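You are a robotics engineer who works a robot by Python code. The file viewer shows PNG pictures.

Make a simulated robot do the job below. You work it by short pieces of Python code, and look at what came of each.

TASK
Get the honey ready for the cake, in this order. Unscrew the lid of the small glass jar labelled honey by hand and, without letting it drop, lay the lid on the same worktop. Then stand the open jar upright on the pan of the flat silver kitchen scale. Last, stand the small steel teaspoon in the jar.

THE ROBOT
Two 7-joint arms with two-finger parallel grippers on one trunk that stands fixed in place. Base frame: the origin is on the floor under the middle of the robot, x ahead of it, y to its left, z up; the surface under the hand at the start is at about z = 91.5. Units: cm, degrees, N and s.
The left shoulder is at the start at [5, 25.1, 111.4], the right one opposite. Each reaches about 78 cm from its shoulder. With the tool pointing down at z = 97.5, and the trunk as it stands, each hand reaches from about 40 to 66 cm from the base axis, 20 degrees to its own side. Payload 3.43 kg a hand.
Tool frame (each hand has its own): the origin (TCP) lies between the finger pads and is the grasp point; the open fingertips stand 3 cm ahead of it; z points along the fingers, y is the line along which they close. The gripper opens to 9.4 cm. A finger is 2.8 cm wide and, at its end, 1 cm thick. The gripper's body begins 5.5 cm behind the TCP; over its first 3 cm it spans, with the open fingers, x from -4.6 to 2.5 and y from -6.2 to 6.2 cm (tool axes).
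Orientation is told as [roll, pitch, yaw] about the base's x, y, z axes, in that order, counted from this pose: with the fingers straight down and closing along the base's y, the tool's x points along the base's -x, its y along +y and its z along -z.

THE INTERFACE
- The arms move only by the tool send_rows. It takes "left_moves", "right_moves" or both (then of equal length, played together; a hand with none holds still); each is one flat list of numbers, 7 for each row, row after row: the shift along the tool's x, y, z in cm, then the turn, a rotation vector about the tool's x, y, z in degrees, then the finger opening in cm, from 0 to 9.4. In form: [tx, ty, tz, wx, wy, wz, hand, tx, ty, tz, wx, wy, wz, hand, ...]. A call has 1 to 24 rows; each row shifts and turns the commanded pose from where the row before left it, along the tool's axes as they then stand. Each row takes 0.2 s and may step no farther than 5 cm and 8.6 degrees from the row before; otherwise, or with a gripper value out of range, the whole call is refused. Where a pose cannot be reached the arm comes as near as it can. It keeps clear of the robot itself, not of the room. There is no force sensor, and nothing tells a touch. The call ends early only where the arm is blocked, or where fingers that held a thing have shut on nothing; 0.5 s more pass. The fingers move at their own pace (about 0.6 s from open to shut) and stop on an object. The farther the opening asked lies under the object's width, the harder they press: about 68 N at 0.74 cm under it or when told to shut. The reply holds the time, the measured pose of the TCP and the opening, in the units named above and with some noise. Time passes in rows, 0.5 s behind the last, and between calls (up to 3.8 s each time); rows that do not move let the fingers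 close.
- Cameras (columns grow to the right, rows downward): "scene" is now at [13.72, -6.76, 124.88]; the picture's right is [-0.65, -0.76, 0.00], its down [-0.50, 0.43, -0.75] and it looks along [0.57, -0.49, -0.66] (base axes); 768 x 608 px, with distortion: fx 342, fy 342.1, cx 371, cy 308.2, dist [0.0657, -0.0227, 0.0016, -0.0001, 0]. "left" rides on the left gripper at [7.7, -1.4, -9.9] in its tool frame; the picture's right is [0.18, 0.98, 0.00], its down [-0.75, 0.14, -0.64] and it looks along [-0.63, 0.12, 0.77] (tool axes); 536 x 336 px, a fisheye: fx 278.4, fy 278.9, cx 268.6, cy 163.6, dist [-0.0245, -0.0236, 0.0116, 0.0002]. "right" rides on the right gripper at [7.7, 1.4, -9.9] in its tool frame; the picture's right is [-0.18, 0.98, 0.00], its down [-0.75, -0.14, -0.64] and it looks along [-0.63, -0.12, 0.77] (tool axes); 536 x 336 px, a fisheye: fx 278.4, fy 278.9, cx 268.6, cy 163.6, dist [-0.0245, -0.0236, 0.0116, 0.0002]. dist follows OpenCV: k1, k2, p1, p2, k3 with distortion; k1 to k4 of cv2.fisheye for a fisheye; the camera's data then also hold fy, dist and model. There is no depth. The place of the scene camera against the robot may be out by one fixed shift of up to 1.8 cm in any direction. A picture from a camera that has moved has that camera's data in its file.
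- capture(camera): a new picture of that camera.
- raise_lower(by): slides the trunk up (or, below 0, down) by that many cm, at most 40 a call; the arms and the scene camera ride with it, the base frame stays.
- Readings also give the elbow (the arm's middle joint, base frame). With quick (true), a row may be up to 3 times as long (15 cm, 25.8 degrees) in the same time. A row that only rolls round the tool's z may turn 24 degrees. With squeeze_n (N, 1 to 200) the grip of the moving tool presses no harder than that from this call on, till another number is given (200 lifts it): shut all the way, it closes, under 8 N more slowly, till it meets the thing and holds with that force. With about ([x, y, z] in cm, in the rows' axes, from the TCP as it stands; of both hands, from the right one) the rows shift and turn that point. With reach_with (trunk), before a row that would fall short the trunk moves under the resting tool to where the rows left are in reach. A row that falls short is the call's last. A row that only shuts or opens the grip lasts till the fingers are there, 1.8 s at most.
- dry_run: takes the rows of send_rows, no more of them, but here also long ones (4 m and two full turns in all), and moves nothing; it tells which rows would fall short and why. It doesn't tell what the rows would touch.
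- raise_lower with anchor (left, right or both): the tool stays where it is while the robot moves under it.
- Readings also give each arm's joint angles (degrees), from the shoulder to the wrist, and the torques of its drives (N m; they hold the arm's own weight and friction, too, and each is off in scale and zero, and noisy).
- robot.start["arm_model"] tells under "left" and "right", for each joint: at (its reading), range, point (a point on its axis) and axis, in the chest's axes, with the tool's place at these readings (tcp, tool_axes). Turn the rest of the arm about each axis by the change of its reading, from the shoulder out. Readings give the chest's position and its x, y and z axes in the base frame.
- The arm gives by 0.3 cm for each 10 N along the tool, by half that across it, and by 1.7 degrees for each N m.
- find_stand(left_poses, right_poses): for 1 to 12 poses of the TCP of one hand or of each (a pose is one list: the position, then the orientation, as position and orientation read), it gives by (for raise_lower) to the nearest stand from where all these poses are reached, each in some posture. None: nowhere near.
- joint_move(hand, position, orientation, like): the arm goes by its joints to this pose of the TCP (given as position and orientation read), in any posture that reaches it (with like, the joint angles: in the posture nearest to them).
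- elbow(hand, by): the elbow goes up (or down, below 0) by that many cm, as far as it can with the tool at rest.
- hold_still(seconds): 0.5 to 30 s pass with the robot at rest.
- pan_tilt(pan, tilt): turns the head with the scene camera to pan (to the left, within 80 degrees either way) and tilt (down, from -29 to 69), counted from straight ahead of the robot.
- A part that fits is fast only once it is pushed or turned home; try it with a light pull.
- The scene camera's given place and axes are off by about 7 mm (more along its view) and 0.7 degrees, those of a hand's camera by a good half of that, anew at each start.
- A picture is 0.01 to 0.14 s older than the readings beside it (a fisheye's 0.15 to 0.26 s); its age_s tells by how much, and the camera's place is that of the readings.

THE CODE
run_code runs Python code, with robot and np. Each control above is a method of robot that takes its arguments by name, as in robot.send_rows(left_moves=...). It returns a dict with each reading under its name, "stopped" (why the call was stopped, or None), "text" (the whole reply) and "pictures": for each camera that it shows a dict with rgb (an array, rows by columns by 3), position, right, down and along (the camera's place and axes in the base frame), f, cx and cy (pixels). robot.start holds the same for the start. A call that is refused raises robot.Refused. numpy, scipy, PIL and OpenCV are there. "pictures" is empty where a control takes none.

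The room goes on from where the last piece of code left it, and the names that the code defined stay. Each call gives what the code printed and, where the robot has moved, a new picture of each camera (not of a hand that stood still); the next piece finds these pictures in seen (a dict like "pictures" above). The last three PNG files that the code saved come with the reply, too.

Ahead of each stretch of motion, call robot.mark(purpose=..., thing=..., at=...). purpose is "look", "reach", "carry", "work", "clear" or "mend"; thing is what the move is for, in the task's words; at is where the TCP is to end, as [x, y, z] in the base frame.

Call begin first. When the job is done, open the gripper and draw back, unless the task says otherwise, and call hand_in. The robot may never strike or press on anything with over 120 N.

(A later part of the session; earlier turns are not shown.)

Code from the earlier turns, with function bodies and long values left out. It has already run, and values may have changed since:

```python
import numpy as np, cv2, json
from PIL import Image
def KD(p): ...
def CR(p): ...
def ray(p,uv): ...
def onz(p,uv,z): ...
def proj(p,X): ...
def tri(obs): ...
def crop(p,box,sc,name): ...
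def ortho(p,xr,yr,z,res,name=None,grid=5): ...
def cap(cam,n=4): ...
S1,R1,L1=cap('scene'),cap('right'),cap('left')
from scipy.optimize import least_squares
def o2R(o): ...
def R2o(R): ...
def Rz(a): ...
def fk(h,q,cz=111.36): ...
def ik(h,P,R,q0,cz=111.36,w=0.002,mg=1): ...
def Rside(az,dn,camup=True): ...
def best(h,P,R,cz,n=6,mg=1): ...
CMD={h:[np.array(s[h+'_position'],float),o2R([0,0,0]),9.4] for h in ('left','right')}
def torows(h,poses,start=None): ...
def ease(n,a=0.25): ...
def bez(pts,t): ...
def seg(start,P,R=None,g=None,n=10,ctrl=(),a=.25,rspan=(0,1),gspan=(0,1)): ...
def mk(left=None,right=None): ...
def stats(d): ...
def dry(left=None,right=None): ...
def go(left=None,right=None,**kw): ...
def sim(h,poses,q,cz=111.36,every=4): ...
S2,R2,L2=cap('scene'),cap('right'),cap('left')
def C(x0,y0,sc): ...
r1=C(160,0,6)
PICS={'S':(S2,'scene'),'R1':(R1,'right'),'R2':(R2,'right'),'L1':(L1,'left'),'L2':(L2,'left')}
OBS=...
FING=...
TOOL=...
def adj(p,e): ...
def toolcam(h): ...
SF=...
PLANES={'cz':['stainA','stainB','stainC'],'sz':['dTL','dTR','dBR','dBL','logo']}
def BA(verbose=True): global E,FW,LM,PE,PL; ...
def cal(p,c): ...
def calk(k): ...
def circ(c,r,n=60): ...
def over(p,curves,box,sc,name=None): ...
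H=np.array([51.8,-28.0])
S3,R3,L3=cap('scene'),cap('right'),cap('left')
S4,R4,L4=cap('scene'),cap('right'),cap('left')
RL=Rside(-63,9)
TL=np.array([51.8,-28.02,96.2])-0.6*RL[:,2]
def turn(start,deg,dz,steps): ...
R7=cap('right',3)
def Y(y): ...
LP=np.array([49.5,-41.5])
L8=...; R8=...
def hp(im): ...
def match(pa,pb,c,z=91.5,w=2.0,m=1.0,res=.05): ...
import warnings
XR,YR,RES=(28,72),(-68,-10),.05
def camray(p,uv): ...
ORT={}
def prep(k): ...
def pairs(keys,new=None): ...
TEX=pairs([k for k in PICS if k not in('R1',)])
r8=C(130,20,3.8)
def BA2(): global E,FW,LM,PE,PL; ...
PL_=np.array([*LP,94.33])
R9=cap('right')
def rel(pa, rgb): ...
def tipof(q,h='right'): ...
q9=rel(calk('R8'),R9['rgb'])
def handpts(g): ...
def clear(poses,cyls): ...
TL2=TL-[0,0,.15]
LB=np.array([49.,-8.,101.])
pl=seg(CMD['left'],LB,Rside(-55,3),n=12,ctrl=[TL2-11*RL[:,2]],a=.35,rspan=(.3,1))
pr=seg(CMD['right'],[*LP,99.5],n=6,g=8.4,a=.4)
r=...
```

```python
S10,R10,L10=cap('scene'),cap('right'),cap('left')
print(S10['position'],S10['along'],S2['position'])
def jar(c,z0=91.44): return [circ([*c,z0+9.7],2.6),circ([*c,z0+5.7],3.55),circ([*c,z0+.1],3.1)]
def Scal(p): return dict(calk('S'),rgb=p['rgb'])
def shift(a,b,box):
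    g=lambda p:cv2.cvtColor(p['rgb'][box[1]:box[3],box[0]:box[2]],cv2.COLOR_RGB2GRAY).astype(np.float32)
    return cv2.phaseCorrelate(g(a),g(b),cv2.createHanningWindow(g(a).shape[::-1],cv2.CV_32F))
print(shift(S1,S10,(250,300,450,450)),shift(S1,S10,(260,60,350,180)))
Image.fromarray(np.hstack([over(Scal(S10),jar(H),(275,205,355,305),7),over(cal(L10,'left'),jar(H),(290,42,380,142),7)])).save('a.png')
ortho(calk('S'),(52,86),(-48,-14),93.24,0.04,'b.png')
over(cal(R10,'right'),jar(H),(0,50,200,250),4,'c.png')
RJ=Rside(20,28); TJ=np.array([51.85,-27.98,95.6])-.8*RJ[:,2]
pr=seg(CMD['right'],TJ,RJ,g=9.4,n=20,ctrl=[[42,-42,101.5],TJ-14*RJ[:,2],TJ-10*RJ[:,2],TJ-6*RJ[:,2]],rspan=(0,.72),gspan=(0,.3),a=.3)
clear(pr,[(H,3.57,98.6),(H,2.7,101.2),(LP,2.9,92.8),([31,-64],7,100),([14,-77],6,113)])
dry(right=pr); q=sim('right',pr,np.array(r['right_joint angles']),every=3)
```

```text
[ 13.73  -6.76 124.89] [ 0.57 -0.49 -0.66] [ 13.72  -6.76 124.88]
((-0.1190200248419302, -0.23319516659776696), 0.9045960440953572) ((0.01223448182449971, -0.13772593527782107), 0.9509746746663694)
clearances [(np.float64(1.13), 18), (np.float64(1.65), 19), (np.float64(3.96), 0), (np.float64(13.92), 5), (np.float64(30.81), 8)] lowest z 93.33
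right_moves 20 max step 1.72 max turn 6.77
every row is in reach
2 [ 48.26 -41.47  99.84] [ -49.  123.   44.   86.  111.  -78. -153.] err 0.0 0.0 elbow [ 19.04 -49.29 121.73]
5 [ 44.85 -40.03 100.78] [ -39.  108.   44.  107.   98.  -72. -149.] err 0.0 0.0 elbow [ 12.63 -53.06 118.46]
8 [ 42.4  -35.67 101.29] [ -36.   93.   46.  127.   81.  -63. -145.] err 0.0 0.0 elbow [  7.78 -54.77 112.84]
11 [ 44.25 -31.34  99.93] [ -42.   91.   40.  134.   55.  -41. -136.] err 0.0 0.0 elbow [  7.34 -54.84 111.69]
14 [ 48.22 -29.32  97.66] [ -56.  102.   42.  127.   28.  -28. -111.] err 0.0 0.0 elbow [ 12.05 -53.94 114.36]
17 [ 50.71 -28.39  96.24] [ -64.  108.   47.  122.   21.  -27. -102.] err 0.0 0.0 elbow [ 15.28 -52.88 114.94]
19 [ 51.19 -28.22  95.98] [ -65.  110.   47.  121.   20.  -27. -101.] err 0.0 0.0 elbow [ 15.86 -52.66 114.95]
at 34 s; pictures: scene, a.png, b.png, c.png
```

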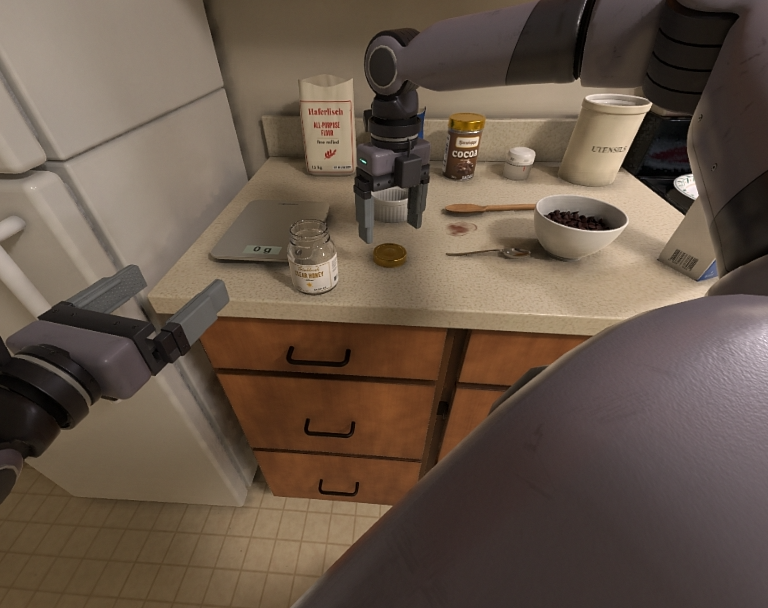

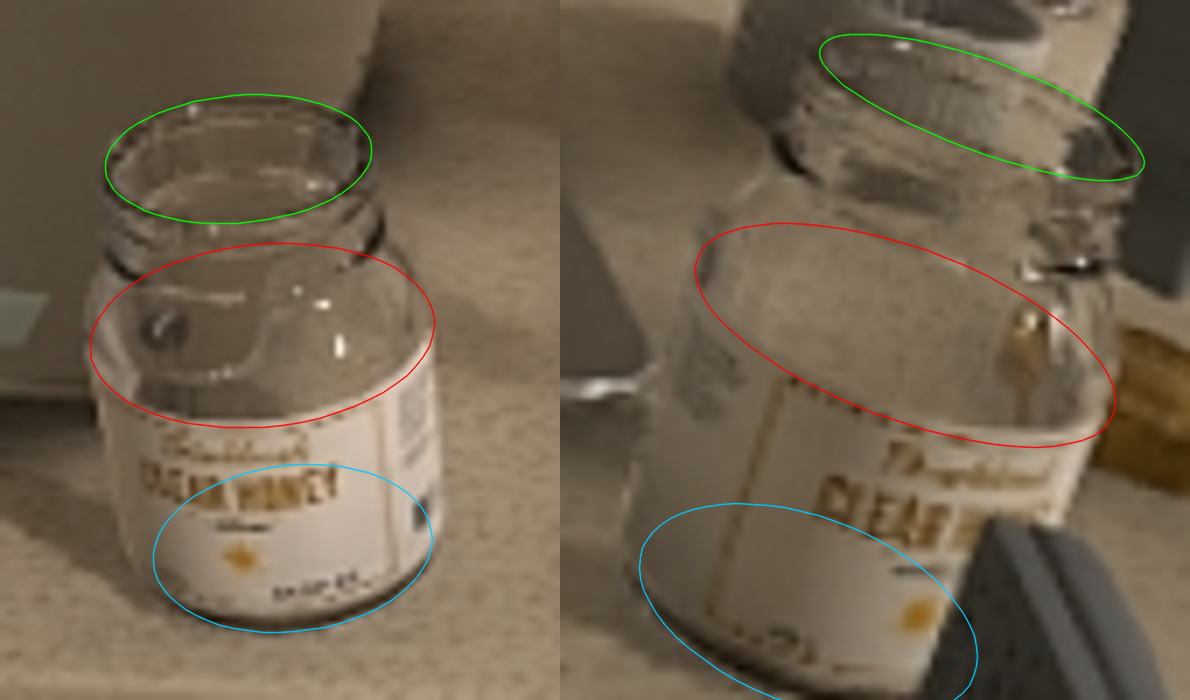

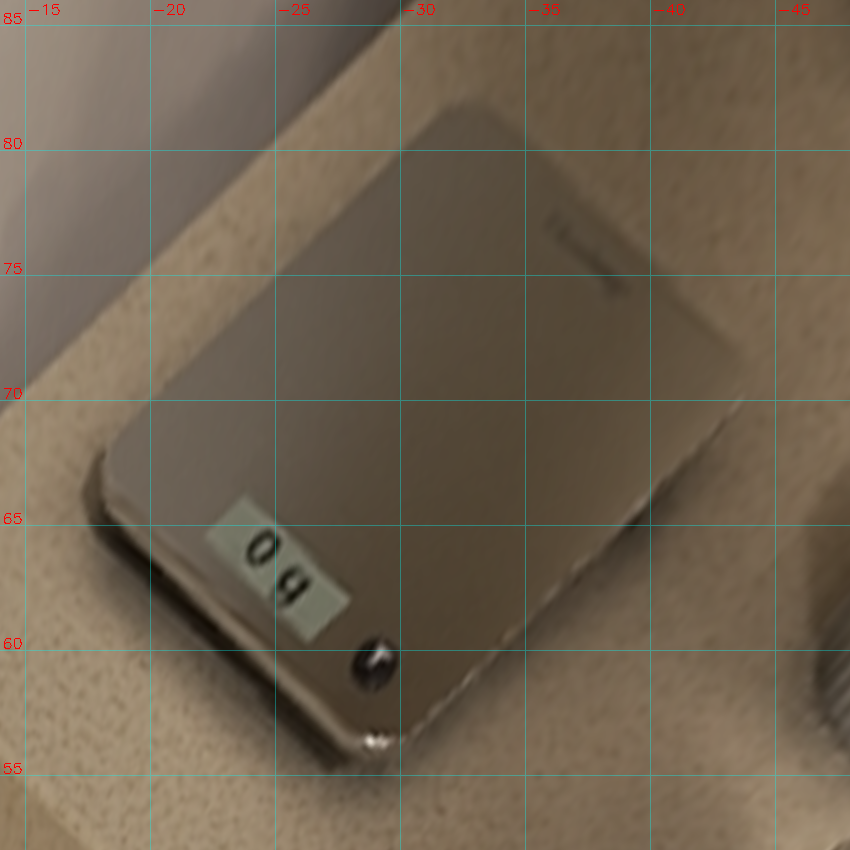

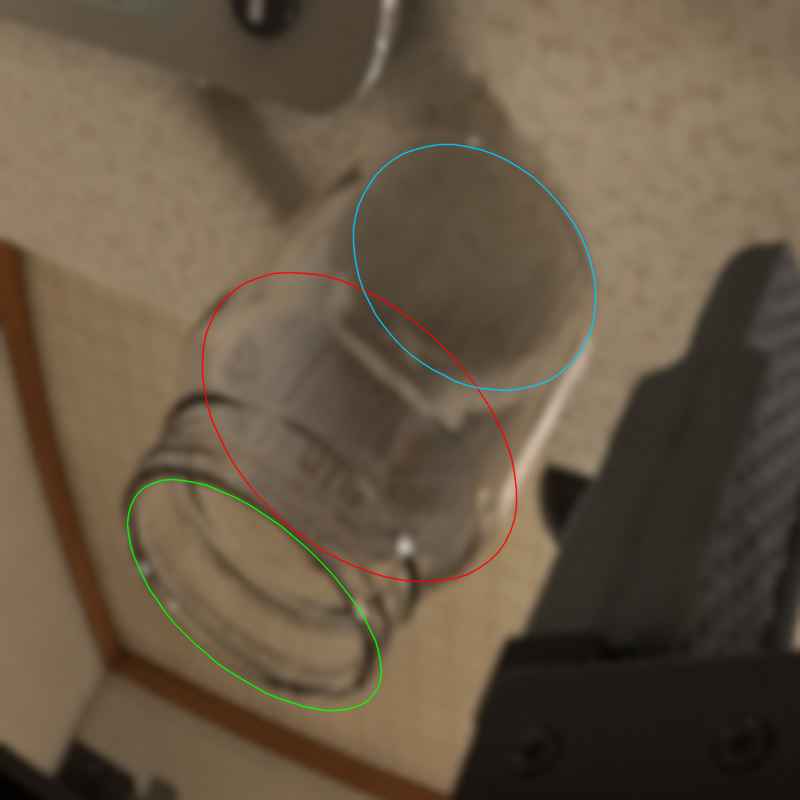

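```python
RJ=Rside(18,28); TJ=np.array([51.82,-28.0,96.1])-.8*RJ[:,2]
pr=seg(CMD['right'],TJ,RJ,g=9.4,n=20,ctrl=[[42.5,-42,101.5],TJ-13*RJ[:,2],TJ-10*RJ[:,2],TJ-6*RJ[:,2]],rspan=(0,.72),gspan=(0,.3),a=.3)
clear(pr,[(H,3.57,98.6),(H,2.7,101.2),(LP,2.9,92.8)])
if 'every row' in dry(right=pr)['text']:
    robot.mark(purpose='reach',thing='open honey jar',at=TJ.tolist())
    r=go(right=pr+[[TJ,RJ,0.]],squeeze_n=45)
```

```text
clearances [(np.float64(1.12), 15), (np.float64(1.69), 19), (np.float64(3.96), 0)] lowest z 93.83
right_moves 20 max step 1.69 max turn 6.69
every row is in reach
STOPPED: None
time_s: 40.1
left_position: [49.01, -8.1, 101.17]
left_orientation: [-5.5, 86.9, 119.4]
left_grip_width: 9.39
left_joint angles: [42.3, 14.2, -53.0, 105.3, -152.8, 30.6, 16.6]
left_joint torques: [9.87, -3.12, 4.07, 4.56, -0.25, -1.11, 0.08]
left_elbow: [25.76, 30.83, 90.64]
right_position: [51.17, -28.15, 96.27]
right_orientation: [-0.2, 61.7, -162.3]
right_grip_width: 7.28
right_joint angles: [-55.2, 113.9, 36.0, 122.2, 13.7, -28.3, -88.7]
right_joint torques: [8.68, 3.63, 5.19, -0.14, -0.36, -0.07, 0.01]
right_elbow: [16.66, -51.59, 117.38]
right joints allow a turn about the tool's z of: [270.0, -150.0]
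trunk travel left (down, up): [-32.9, 10.3]
chest position: [0.02, 0.02, 111.47]
chest axes: [[1.0, 0.0, 0.0], [0.0, 1.0, 0.0], [0.0, 0.0, 1.0]]
head pan, tilt: [-40.6, 41.2]
left cmd [ 49.  -8. 101.] err [ 0.01 -0.1   0.17] [ 0.24 -0.19 -0.11]
right cmd [ 51.15 -28.22  96.48] err [ 0.02  0.07 -0.21] [-0.    0.31 -0.12]
at 40 s; pictures: scene, right
```

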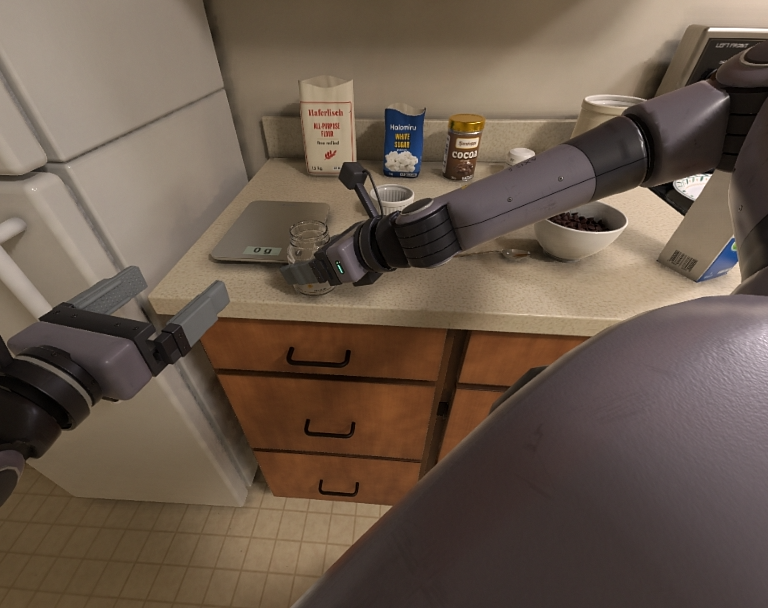

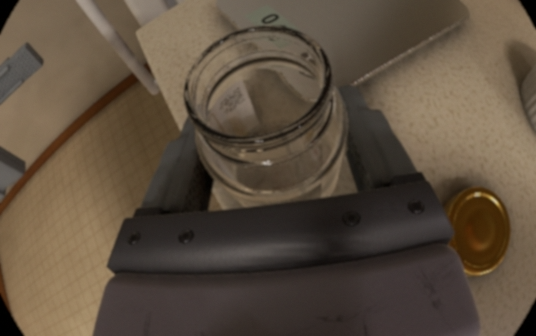

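```python
R11=cap('right',2)
SC=np.array([69.4,-31.1]); RS=Rside(12,28); TS=np.array([*SC,96.1+1.83])-.8*RS[:,2]
pr=[[TJ+[0,0,dz],RJ,0.] for dz in (.3,1.1,2.3)]
pr+=seg(pr[-1],TS+[0,0,1.2],RS,n=12,ctrl=[TJ+[0,0,6],TS+[-1,0,4],TS+[0,0,3]],a=.15)
pr+=[[TS+[0,0,dz],RS,0.] for dz in (.6,.25,.0)]
print(np.array([p[0] for p in pr]))
if 'every row' in dry(right=pr)['text']:
    robot.mark(purpose='carry',thing='open honey jar, onto the pan of the kitchen scale',at=TS.tolist())
    r=go(right=pr)
    L12=cap('left',2);S12=cap('scene',2)
    crop(L12,(150,0,350,120),7,'a.png');crop(S12,(190,130,400,280),7,'b.png')
```

```text
[[ 51.15 -28.22  96.78]
 [ 51.15 -28.22  97.58]
 [ 51.15 -28.22  98.78]
 [ 51.28 -28.24  99.29]
 [ 52.48 -28.46 100.3 ]
 [ 54.28 -28.78 100.93]
 [ 56.14 -29.12 101.31]
 [ 58.03 -29.46 101.54]
 [ 59.92 -29.79 101.68]
 [ 61.83 -30.12 101.72]
 [ 63.73 -30.45 101.66]
 [ 65.62 -30.77 101.48]
 [ 67.48 -31.07 101.04]
 [ 68.65 -31.24 100.04]
 [ 68.71 -31.25  99.51]
 [ 68.71 -31.25  98.91]
 [ 68.71 -31.25  98.56]
 [ 68.71 -31.25  98.31]]
right_moves 18 max step 1.93 max turn 0.59
every row is in reach
STOPPED: None
time_s: 44.0
left_position: [49.02, -8.12, 101.17]
left_orientation: [-5.5, 86.9, 119.3]
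left_grip_width: 9.39
left_joint angles: [42.3, 14.2, -53.0, 105.3, -152.8, 30.6, 16.6]
left_joint torques: [9.91, -2.68, 3.93, 4.8, -0.19, -1.08, 0.09]
left_elbow: [25.76, 30.83, 90.64]
right_position: [68.65, -31.12, 98.27]
right_orientation: [0.3, 61.9, -167.8]
right_grip_width: 7.28
right_joint angles: [-65.6, 141.8, 37.6, 76.7, 29.9, -8.6, -84.9]
right_joint torques: [14.57, 1.58, 4.93, -3.52, -0.13, -0.13, 0.03]
right_elbow: [27.63, -42.48, 120.23]
right joints allow a turn about the tool's z of: [270.0, -140.0]
trunk travel left (down, up): [-32.9, 10.3]
chest position: [0.03, 0.01, 111.47]
chest axes: [[1.0, 0.0, -0.0001], [0.0, 1.0, 0.0002], [0.0001, -0.0002, 1.0]]
head pan, tilt: [-40.6, 41.2]
left cmd [ 49.  -8. 101.] err [ 0.02 -0.12  0.17] [ 0.24 -0.19 -0.21]
right cmd [ 68.71 -31.25  98.31] err [-0.06  0.13 -0.04] [-0.16  0.07 -0.06]
at 44 s; pictures: scene, right, a.png, b.png
```

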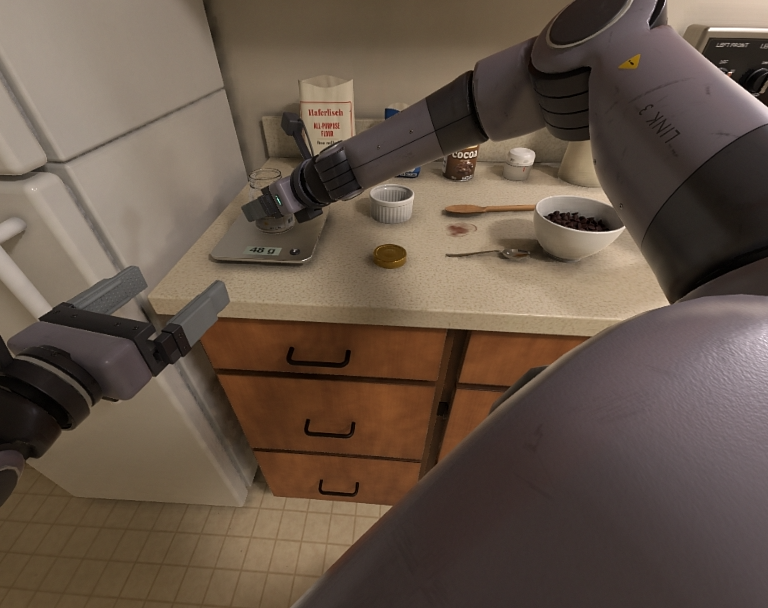

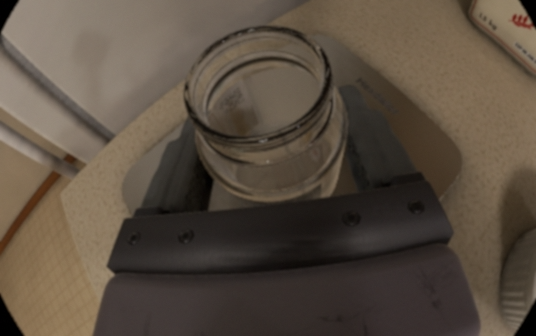

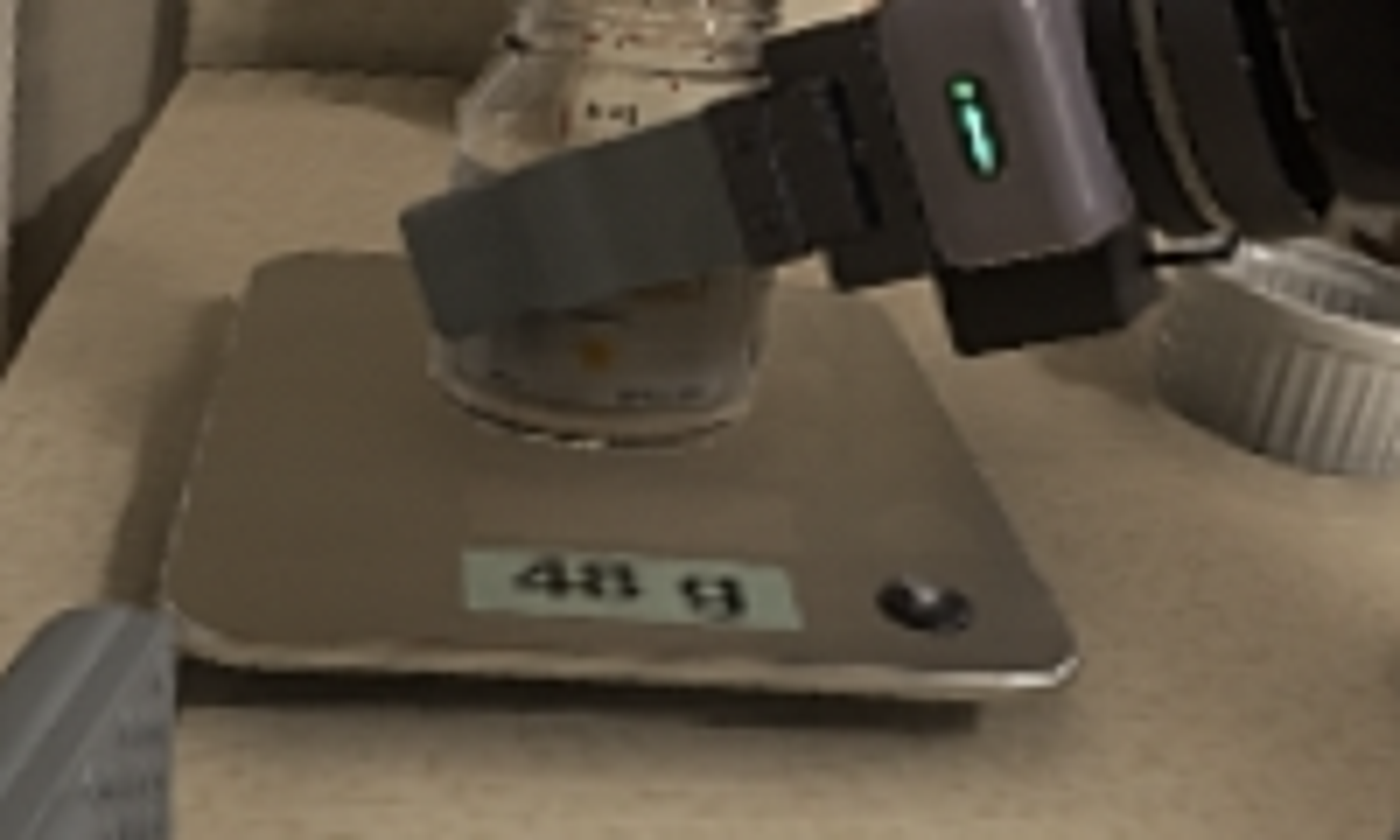

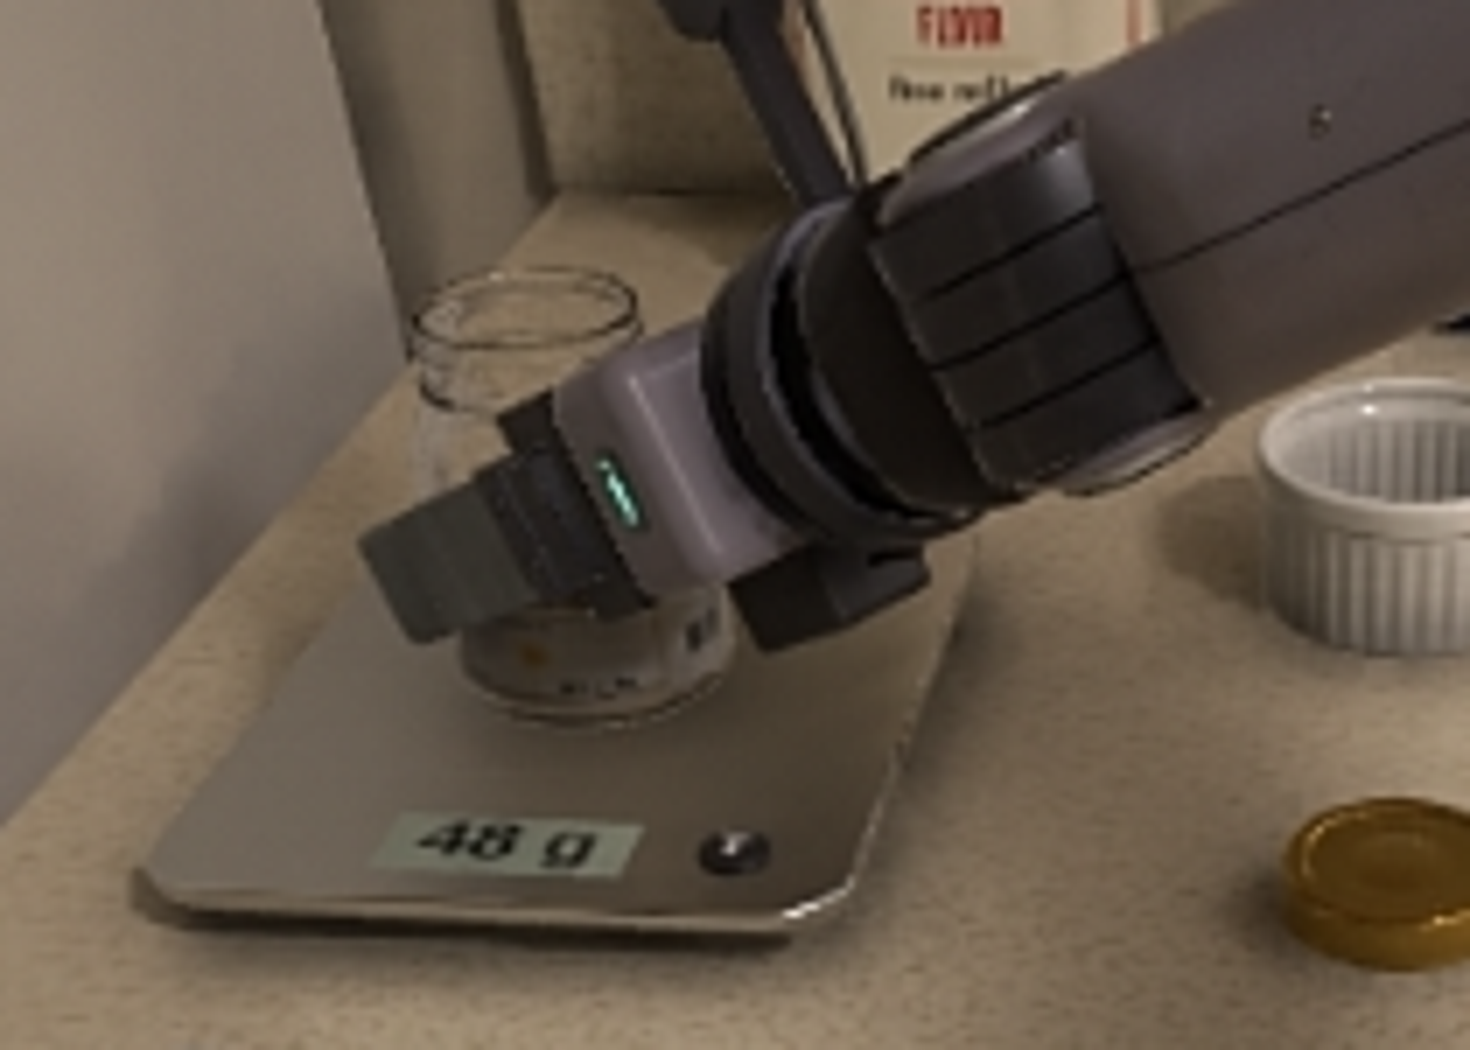

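```python
PICS.update({'R10':(R10,'right'),'L10':(L10,'left')})
for k in PICS: prep(k)
TEX+=pairs([k for k in PICS if k!='R1'],new=('R10','L10'))
BA2()
s4=C(435,235,13);l8=C(180,0,5)
print('end',tri([(calk('S'),s4(140,252)),(calk('R1'),r1(537,355)),(calk('L8'),l8(1126,503)),(calk('R8'),r8(1068,497))]))
ims=[ortho(calk(k),(32,46),(-62,-47),91.7,0.025,grid=1) for k in ('R1','R2','R8','R10')]
Image.fromarray(np.vstack([np.hstack(ims[:2]),np.hstack(ims[2:])])).save('a.png')
```

```text
S R10 21 [0.22 0.01]; S L10 29 [ 0.2  -0.15]; R2 R10 9 [0.12 0.1 ]; R2 L10 7 [ 0.08 -0.06]; L1 R10 13 [0.17 0.03]; L1 L10 20 [ 0.15 -0.15]; L2 R10 16 [ 0.14 -0.05]; L2 L10 14 [ 0.09 -0.21]; R3 R10 11 [0.12 0.08]; R3 L10 4 [ 0.06 -0.05]; R4 R10 3 [0.07 0.04]; R7 R10 11 [0.09 0.05]; R8 R10 17 [0.06 0.08]; L8 R10 11 [ 0.12 -0.04]; L8 L10 12 [ 0.08 -0.21]; R10 L10 12 [-0.03 -0.16]; 
tex med 0.010274329402378157
{'scene': array([ 0.05,  0.63,  0.22, -0.34, -0.14,  0.11]), 'right': array([-0.33,  0.22, -0.5 , -0.3 ,  0.17, -0.22]), 'left': array([ 0.42,  0.05,  0.15,  0.15, -0.04,  0.32])} [1.35 2.96 0.07] {'cz': np.float64(91.46189367117005), 'sz': np.float64(93.2908157509908)} sd [0.06 0.11]
{'S': array([ 0.  ,  0.  ,  0.  , -0.01, -0.01,  0.  ]), 'R1': array([ 0.  , -0.01,  0.  ,  0.02,  0.01, -0.  ]), 'R2': array([-0.03, -0.01,  0.07, -0.01, -0.02,  0.03]), 'L1': array([-0.04,  0.06,  0.05,  0.03,  0.06, -0.08]), 'L2': array([ 0.13,  0.13,  0.02, -0.12, -0.22,  0.26]), 'R3': array([ 0.03, -0.03,  0.01,  0.03,  0.02, -0.02]), 'R4': array([-0.02,  0.03, -0.1 , -0.01,  0.1 ,  0.03]), 'R7': array([ 0.05,  0.01, -0.01,  0.01,  0.  , -0.01]), 'R8': array([-0.03,  0.14, -0.13, -0.02,  0.  , -0.01]), 'L8': array([-0.09, -0.  ,  0.02,  0.05, -0.03,  0.  ]), 'R10': array([ 0.12, -0.  ,  0.03, -0.08, -0.03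,  0.02]), 'L10': array([-0.03,  0.08,  0.01, -0.07,  0.07, -0.03])}
{'lid': array([ 43.95, -43.79, 101.24]), 'stainA': array([ 47.64, -56.51,  91.46]), 'stainB': array([ 49.48, -58.29,  91.46]), 'stainC': array([ 46.37, -61.5 ,  91.46]), 'star': array([ 41.42, -41.24,  93.82]), 'ram': array([ 61.38, -52.91,  95.99]), 'tare': array([ 59.37, -28.94,  93.34]), 'dTL': array([ 66.28, -23.81,  93.29]), 'dTR': array([ 62.04, -28.04,  93.29]), 'dBR': array([ 60.3 , -26.35,  93.29]), 'dBL': array([ 64.47, -22.07,  93.29]), 'logo': array([ 75.81, -37.43,  93.29]), 'cornT': array([66.22, -7.37, 90.93]), 'cornB': array([65.52, -7.32, 88.03]), 'h1R': array([ 46.42, -29.37,  79.14]), 'h2R': array([ 46.29, -29.23,  55.96]), 'h2L': array([ 52.95, -22.05,  56.71]), 'wtip': array([ 54.74, -61.7 ,  92.6 ]), 'sptip': array([ 34.09, -59.43,  92.49])}
end (array([ 43.96, -49.52,  91.58]), [0.07, 0.07, 0.13, 0.16])
at 44 s; pictures: a.png
```

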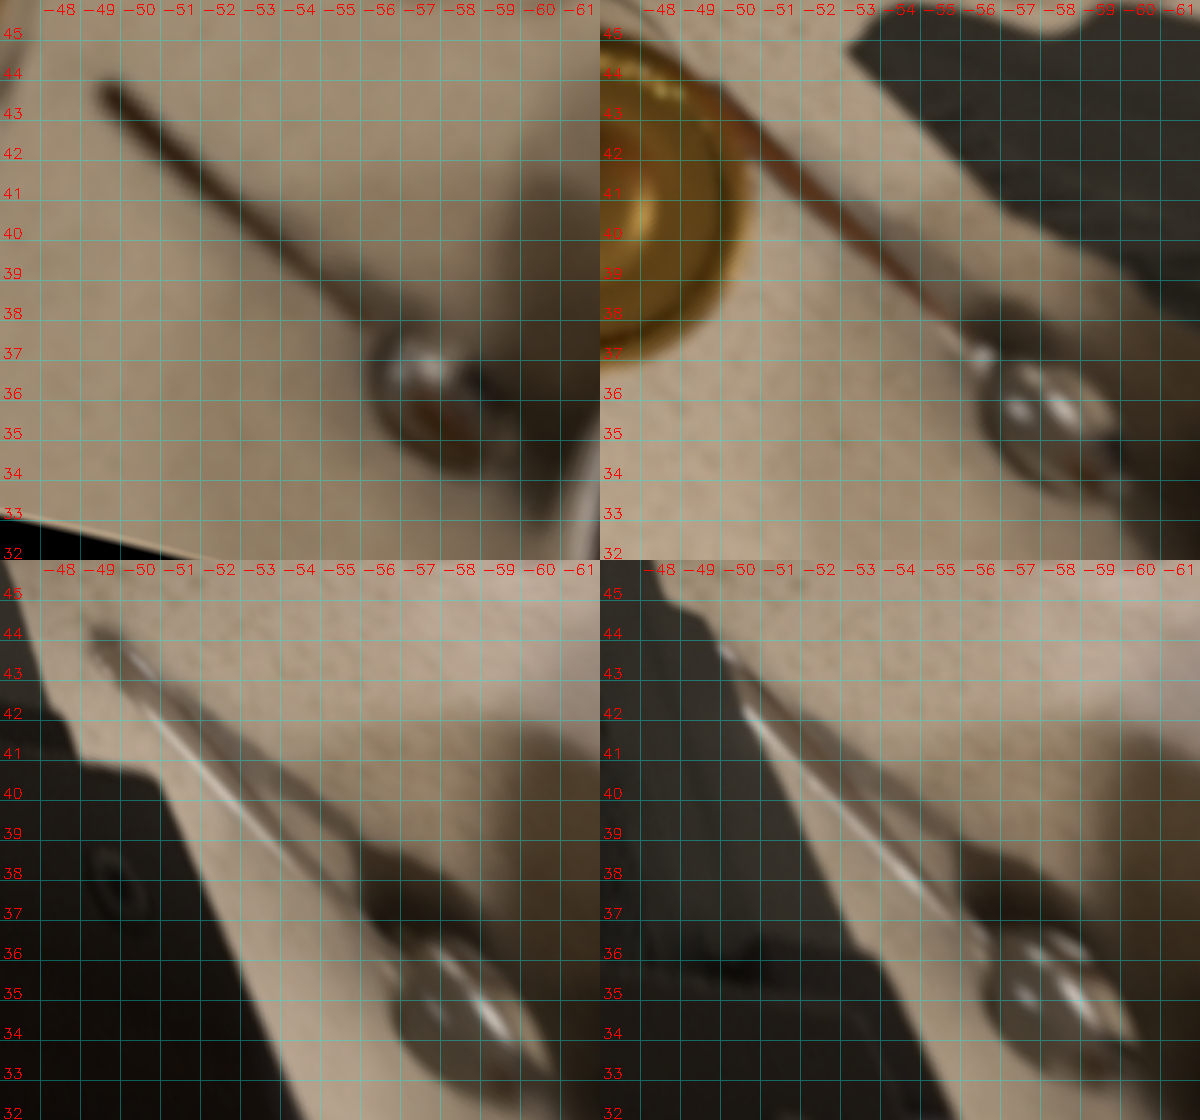

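```python
SE=np.array([43.95,-49.45,0]);SD=np.array([34.1,-59.45,0])-SE;SD/=np.linalg.norm(SD);SN=np.array([-SD[1],SD[0],0])
PROF=[]
for uv in [(140,252),(200,260),(260,264),(350,255),(450,242),(600,222),(800,201),(885,208),(1050,225),(1235,238)]:
    o,d=ray(calk('S'),s4(*uv)); X=o+d*((SE-o)@SN)/(d@SN); PROF.append([(X-SE)@SD,X[2]-91.46])
print(np.array(PROF))
SG=SE+2.6*SD
qn=np.array(r['right_joint angles'])
for yaw,camup in ((45.4,False),(225.4,True)):
  for az in (10,35):
    a=seg(CMD['right'],TS-8*RS[:,2],n=2,g=9.4)
    a+=seg(a[-1],SG+[0,0,99],Y(yaw),n=8,ctrl=[[52,-38,108]],a=0)
    a+=seg(a[-1],SG+[0,0,94.5],n=1)
    RI=Rside(az,8,camup); TI=np.array([*SC,105.2])-2.8*RI[:,2]
    a+=seg(a[-1],TI+[0,0,11],RI,n=10,ctrl=[SG+[0,0,116]],rspan=(.15,.9),a=0)
    a+=seg(a[-1],TI,n=2)
    print('====',yaw,az); dry(right=a); sim('right',a,qn,every=2)
```

```text
[[ 0.09  0.17]
 [ 0.9   0.08]
 [ 1.69  0.04]
 [ 2.84  0.23]
 [ 4.1   0.47]
 [ 5.96  0.85]
 [ 8.42  1.25]
 [ 9.51  1.18]
 [11.63  0.99]
 [13.97  0.88]]
==== 45.4 10
right_moves 23 max step 5.5 max turn 18.94
every row is in reach
1 [ 61.8  -32.72 102.06] [-49. 132.  29.  97.  31. -14. -88.] err 0.0 0.0 elbow [ 21.61 -46.66 123.58]
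3 [ 56.14 -36.43 104.25] [-35. 131.  25. 108.  58. -38. -76.] err 0.0 0.0 elbow [ 17.93 -47.1  126.82]
5 [ 50.79 -41.16 104.03] [-29. 128.  24. 108.  80. -56. -64.] err 0.0 0.0 elbow [ 15.67 -48.03 127.18]
7 [ 46.14 -46.22 102.05] [-27. 123.  22.  99.  99. -69. -52.] err 0.0 0.0 elbow [ 14.41 -49.6  125.55]
9 [ 42.13 -51.3   99.  ] [-30. 117.  19.  85. 114. -79. -42.] err 0.0 0.0 elbow [ 13.61 -51.4  122.51]
11 [ 42.4  -51.08  98.83] [-31. 117.  19.  85. 115. -79. -41.] err 0.0 0.0 elbow [ 13.93 -51.26 122.59]
13 [ 45.01 -48.99 106.78] [-21. 114.  24.  85. 118. -77. -35.] err 0.0 0.0 elbow [ 11.3  -51.93 122.79]
15 [ 50.19 -44.82 112.28] [-19. 113.  29.  89. 119. -60. -23.] err 0.0 0.0 elbow [ 10.75 -52.17 122.52]
17 [ 56.57 -39.7  115.18] [-25. 117.  29.  95. 112. -29.  -3.] err 0.0 0.0 elbow [ 12.62 -51.1  123.86]
19 [ 63.28 -34.3  116.4 ] [-60. 118.  65.  95.  36. -22.  69.] err 0.0 0.0 elbow [ 18.95 -50.51 118.41]
21 [ 66.67 -31.58 111.09] [-66. 126.  60.  90.  11. -21.  97.] err 0.0 0.0 elbow [ 22.84 -48.01 118.21]
22 [ 66.67 -31.58 105.59] [-66. 130.  48.  90. -15. -24. 127.] err 0.0 0.0 elbow [ 24.   -47.01 118.37]
==== 45.4 35
right_moves 23 max step 5.5 max turn 18.94
right hand would fall short: row 21, 22, 23 (row 21: joint 1, 5 at its end (1 is at the shoulder); short by 3.4 cm and 0.0 degrees; another posture of the arm reaches the last pose; with reach_with the robot looks for a place from which the rows are in reach)
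1 [ 61.8  -32.72 102.06] [-49. 132.  29.  97.  31. -14. -88.] err 0.0 0.0 elbow [ 21.61 -46.66 123.58]
3 [ 56.14 -36.43 104.25] [-35. 131.  25. 108.  58. -38. -76.] err 0.0 0.0 elbow [ 17.93 -47.1  126.82]
5 [ 50.79 -41.16 104.03] [-29. 128.  24. 108.  80. -56. -64.] err 0.0 0.0 elbow [ 15.67 -48.03 127.18]
7 [ 46.14 -46.22 102.05] [-27. 123.  22.  99.  99. -69. -52.] err 0.0 0.0 elbow [ 14.41 -49.6  125.55]
9 [ 42.13 -51.3   99.  ] [-30. 117.  19.  85. 114. -79. -42.] err 0.0 0.0 elbow [ 13.61 -51.4  122.51]
11 [ 42.4  -51.09  98.81] [-31. 117.  19.  85. 115. -79. -41.] err 0.0 0.0 elbow [ 13.93 -51.26 122.58]
13 [ 45.03 -49.14 106.73] [-24. 115.  26.  81. 122. -80. -42.] err 0.0 0.0 elbow [ 12.1  -51.74 122.76]
15 [ 50.29 -45.22 112.25] [-27. 114.  34.  78. 133. -67. -42.] err 0.0 0.0 elbow [ 12.58 -51.79 122.34]
17 [ 56.8  -40.38 115.17] [-39. 115.  44.  78. 147. -46. -47.] err 0.0 0.0 elbow [ 14.95 -51.43 121.26]
19 [ 63.66 -35.27 116.4 ] [-66. 118.  69.  76. 164. -25. -64.] err 0.02 0.1 elbow [ 19.75 -50.37 117.15]
21 [ 67.13 -32.69 111.09] [-66. 125.  61.  75. 164. -17. -62.] err 1.2 6.3 elbow [ 22.4  -48.39 118.06]
22 [ 67.13 -32.69 105.59] [-66. 125.  55.  80. 164. -11. -61.] err 2.14 10.9 elbow [ 22.4  -48.45 117.87]
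==== 225.4 10
right_moves 23 max step 5.5 max turn 11.74
every row is in reach
1 [ 61.8  -32.72 102.06] [-49. 132.  29.  97.  31. -14. -88.] err 0.0 0.0 elbow [ 21.61 -46.66 123.58]
3 [ 56.14 -36.43 104.25] [-28. 147.  -1.  98.  10.  12. -58.] err 0.0 0.0 elbow [ 18.38 -41.34 132.51]
5 [ 50.79 -41.16 104.03] [-22. 147.  -8.  95.  -7.  33. -52.] err 0.0 0.0 elbow [ 16.16 -41.56 133.6 ]
7 [ 46.14 -46.22 102.05] [-23. 147. -13.  90. -14.  48. -58.] err 0.0 0.0 elbow [ 16.55 -41.71 133.28]
9 [ 42.13 -51.3   99.  ] [-29. 147. -17.  85. -22.  57. -66.] err 0.0 0.0 elbow [ 18.69 -41.81 131.94]
11 [ 42.4  -51.08  98.83] [-30. 147. -16.  85. -22.  57. -65.] err 0.0 0.0 elbow [ 18.9  -41.79 131.8 ]
13 [ 45.01 -48.99 106.78] [-17. 145. -15.  85. -16.  57. -62.] err 0.0 0.0 elbow [ 14.   -42.55 133.82]
15 [ 50.19 -44.82 112.28] [-11. 142. -10.  89.  -8.  42. -56.] err 0.0 0.0 elbow [ 11.54 -43.57 133.86]
17 [ 56.57 -39.7  115.18] [-15. 138.   1.  95.  -2.  15. -52.] err 0.0 0.0 elbow [ 12.83 -44.96 132.2 ]
19 [ 63.28 -34.3  116.4 ] [-36. 132.  26.  95.  -6. -16. -48.] err 0.0 0.0 elbow [ 18.52 -46.53 127.11]
21 [ 66.67 -31.58 111.09] [-51. 136.  34.  90. -12. -21. -44.] err 0.0 0.0 elbow [ 23.18 -45.06 124.05]
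22 [ 66.67 -31.58 105.59] [-60. 134.  39.  90. -21. -26. -41.] err 0.0 0.0 elbow [ 24.45 -45.73 120.64]
==== 225.4 35
right_moves 23 max step 5.5 max turn 11.01
every row is in reach
1 [ 61.8  -32.72 102.06] [-49. 132.  29.  97.  31. -14. -88.] err 0.0 0.0 elbow [ 21.61 -46.66 123.58]
3 [ 56.14 -36.43 104.25] [-28. 147.  -1.  98.  10.  12. -58.] err 0.0 0.0 elbow [ 18.38 -41.34 132.51]
5 [ 50.79 -41.16 104.03] [-22. 147.  -8.  95.  -7.  33. -52.] err 0.0 0.0 elbow [ 16.16 -41.56 133.6 ]
7 [ 46.14 -46.22 102.05] [-23. 147. -13.  90. -14.  48. -58.] err 0.0 0.0 elbow [ 16.55 -41.71 133.28]
9 [ 42.13 -51.3   99.  ] [-29. 147. -17.  85. -22.  57. -66.] err 0.0 0.0 elbow [ 18.69 -41.81 131.94]
11 [ 42.4  -51.09  98.81] [-30. 147. -16.  85. -22.  57. -65.] err 0.0 0.0 elbow [ 18.92 -41.79 131.79]
13 [ 45.03 -49.14 106.73] [-19. 143. -13.  81. -15.  62. -67.] err 0.0 0.0 elbow [ 14.59 -43.52 132.78]
15 [ 50.29 -45.22 112.25] [-17. 136.  -4.  78.  -6.  57. -66.] err 0.0 0.0 elbow [ 13.27 -45.7  131.29]
17 [ 56.8  -40.38 115.17] [-25. 130.  11.  78.   4.  42. -70.] err 0.0 0.0 elbow [ 15.04 -47.69 128.06]
19 [ 63.66 -35.27 116.4 ] [-50. 125.  41.  76.  21.  26. -90.] err 0.0 0.0 elbow [ 19.66 -48.86 121.89]
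21 [ 67.13 -32.69 111.09] [ -65.  129.   52.   70.   27.   23. -100.] err 0.0 0.0 elbow [ 23.52 -47.32 118.64]
22 [ 67.13 -32.69 105.59] [ -66.  133.   40.   70.   55.   29. -124.] err 0.0 0.0 elbow [ 24.87 -46.17 118.52]
at 44 s; pictures: scene
```

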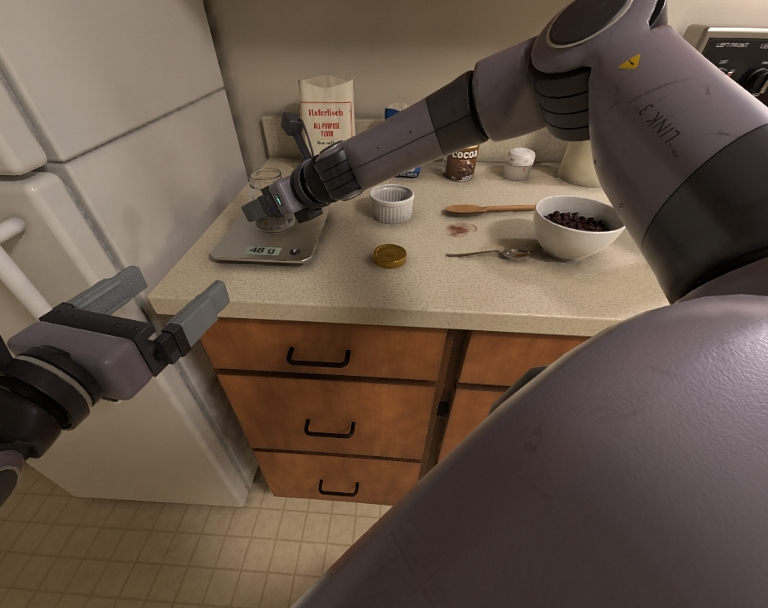

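```python
a=[[TS+[0,0,-.04],RS,0.],[TS+[0,0,-.04],RS,9.4]]
PB=TS-7.5*RS[:,2]
b=[[TS-d*RS[:,2],RS,9.4] for d in (.4,1.4,3.0,5.1,7.5)]
SP=SG+[0,0,98.0]
b+=seg(b[-1],SP,Y(225.4),g=3.0,n=15,ctrl=[PB-10*RS[:,2],SP+[0,0,8]],a=.12,rspan=(0.03,.92),gspan=(.15,.8))
clear(b,[(SC,3.6,100.4),(SC,2.7,103),(LP,2.9,92.8),([61.4,-52.9],4.3,96.1),([31,-64],7,100)])
if 'every row' in dry(right=a+b)['text']:
    robot.mark(purpose='clear',thing='open honey jar',at=TS.tolist())
    r=go(right=a)
    if r['right_grip_width']>9:
        robot.mark(purpose='reach',thing='small steel teaspoon',at=SP.tolist())
        r=go(right=b)
```

```text
clearances [(np.float64(1.1), 0), (np.float64(2.0), 0), (np.float64(8.11), 15), (np.float64(9.15), 10), (np.float64(6.31), 19)] lowest z 95.0
right_moves 22 max step 2.4 max turn 5.92
every row is in reach
STOPPED: None
time_s: 44.8
left_position: [49.01, -8.1, 101.17]
left_orientation: [-5.5, 86.8, 119.4]
left_grip_width: 9.39
left_joint angles: [42.3, 14.2, -53.0, 105.3, -152.8, 30.5, 16.6]
left_joint torques: [9.74, -2.91, 4.07, 4.53, -0.2, -1.08, 0.09]
left_elbow: [25.76, 30.83, 90.64]
right_position: [68.66, -31.11, 98.3]
right_orientation: [0.3, 61.9, -167.8]
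right_grip_width: 9.36
right_joint angles: [-65.6, 141.8, 37.5, 76.7, 29.9, -8.5, -84.9]
right_joint torques: [13.71, 1.2, 4.76, -2.51, -0.14, -0.22, 0.02]
right_elbow: [27.59, -42.48, 119.84]
right joints allow a turn about the tool's z of: [270.0, -140.0]
trunk travel left (down, up): [-32.9, 10.3]
chest position: [0.02, 0.02, 111.47]
chest axes: [[1.0, 0.0, 0.0], [0.0, 1.0, 0.0], [0.0, 0.0, 1.0]]
head pan, tilt: [-40.6, 41.2]
left cmd [ 49.  -8. 101.] err [ 0.01 -0.1   0.17] [ 0.33 -0.15 -0.11]
right cmd [ 68.71 -31.25  98.27] err [-0.05  0.14  0.03] [-0.16  0.07 -0.06]
STOPPED: None
time_s: 49.5
left_position: [49.01, -8.13, 101.18]
left_orientation: [-5.4, 86.8, 119.3]
left_grip_width: 9.39
left_joint angles: [42.5, 14.1, -52.9, 105.3, -152.7, 30.8, 16.6]
left_joint torques: [10.49, -3.31, 3.8, 4.25, -0.21, -1.09, 0.14]
left_elbow: [25.61, 30.53, 90.85]
right_position: [42.11, -51.41, 97.91]
right_orientation: [-0.1, 0.0, -134.4]
right_grip_width: 2.97
right_joint angles: [-27.2, 131.7, -2.0, 85.0, -45.8, 64.8, -51.1]
right_joint torques: [8.51, 7.91, 3.75, -3.5, 0.1, -0.17, 0.06]
right_elbow: [15.91, -47.26, 127.67]
right joints allow a turn about the tool's z of: [230.0, -130.0]
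trunk travel left (down, up): [-32.9, 10.3]
chest position: [0.03, 0.07, 111.36]
chest axes: [[1.0, 0.0, 0.0001], [0.0, 1.0, 0.0], [-0.0001, 0.0, 1.0]]
head pan, tilt: [-40.6, 41.2]
left cmd [ 49.  -8. 101.] err [ 0.01 -0.13  0.18] [ 0.32 -0.14 -0.31]
right cmd [ 42.13 -51.3   98.  ] err [-0.02 -0.11 -0.09] [0.07 0.07 0.2 ]
at 50 s; pictures: scene, right
```

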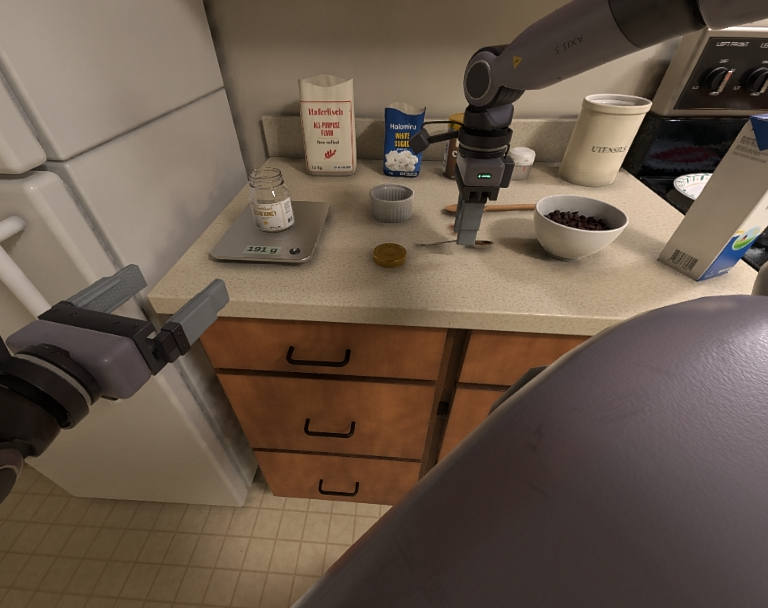

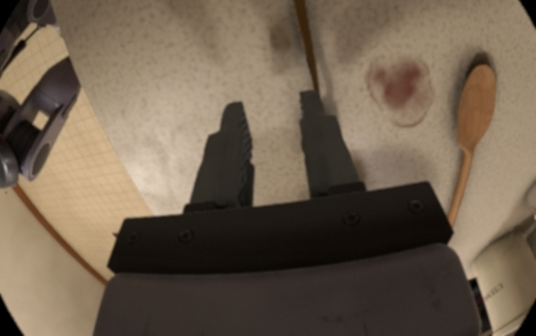

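```python
S13,R13,L13=cap('scene'),cap('right'),cap('left')
print(shift(S1,S13,(250,300,450,450)),shift(S1,S13,(300,60,350,180)))
crop(S13,(365,205,545,275),8,'a.png')
PICS['R13']=(R13,'right');prep('R13')
def fitcam(k,refs):
    tx=pairs(list(refs)+[k],new=(k,)); p,c=PICS[k]
    def hit(q,d):
        d=d@CR(q).T;o=q['position'];return (o+d*((PL['cz']-o[2])/d[:,2:3]))[:,:2]
    PE[k]=least_squares(lambda e:np.r_[np.concatenate([(hit(calk(a),A)-hit(adj(p,E[c]+e),B)).ravel() for a,b,A,B in tx])/.04,e/.15],np.zeros(6),loss='soft_l1').x; print('\n',PE[k])
fitcam('R13',['S','R2','R3','R8','R10','L2','L8'])
print('tip',tipof(calk('R13')))
ims=[ortho(calk('R13'),(37,55),(-62,-44),91.7,0.025,grid=1),ortho(Scal(S13),(37,55),(-62,-44),91.7,0.025,grid=1)]
Image.fromarray(np.hstack(ims)).save('b.png')
crop(L13,(350,50,500,140),10,'c.png')
```

```text
((-0.06152199117828161, -0.174767918637869), 0.9647461461385091) ((-0.08834686545746706, -0.10120403853948545), 0.9697173881530762)
S R13 15 [ 0.24 -0.16]; R2 R13 14 [ 0.11 -0.05]; R3 R13 11 [ 0.08 -0.03]; R10 R13 6 [-0.03 -0.09]; L2 R13 10 [ 0.14 -0.23]; L8 R13 14 [ 0.1  -0.21]; 
 [-0.1   0.07 -0.05  0.02  0.03 -0.01]
tip [ 42.24 -51.36  95.  ]
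at 50 s; pictures: a.png, b.png, c.png
```

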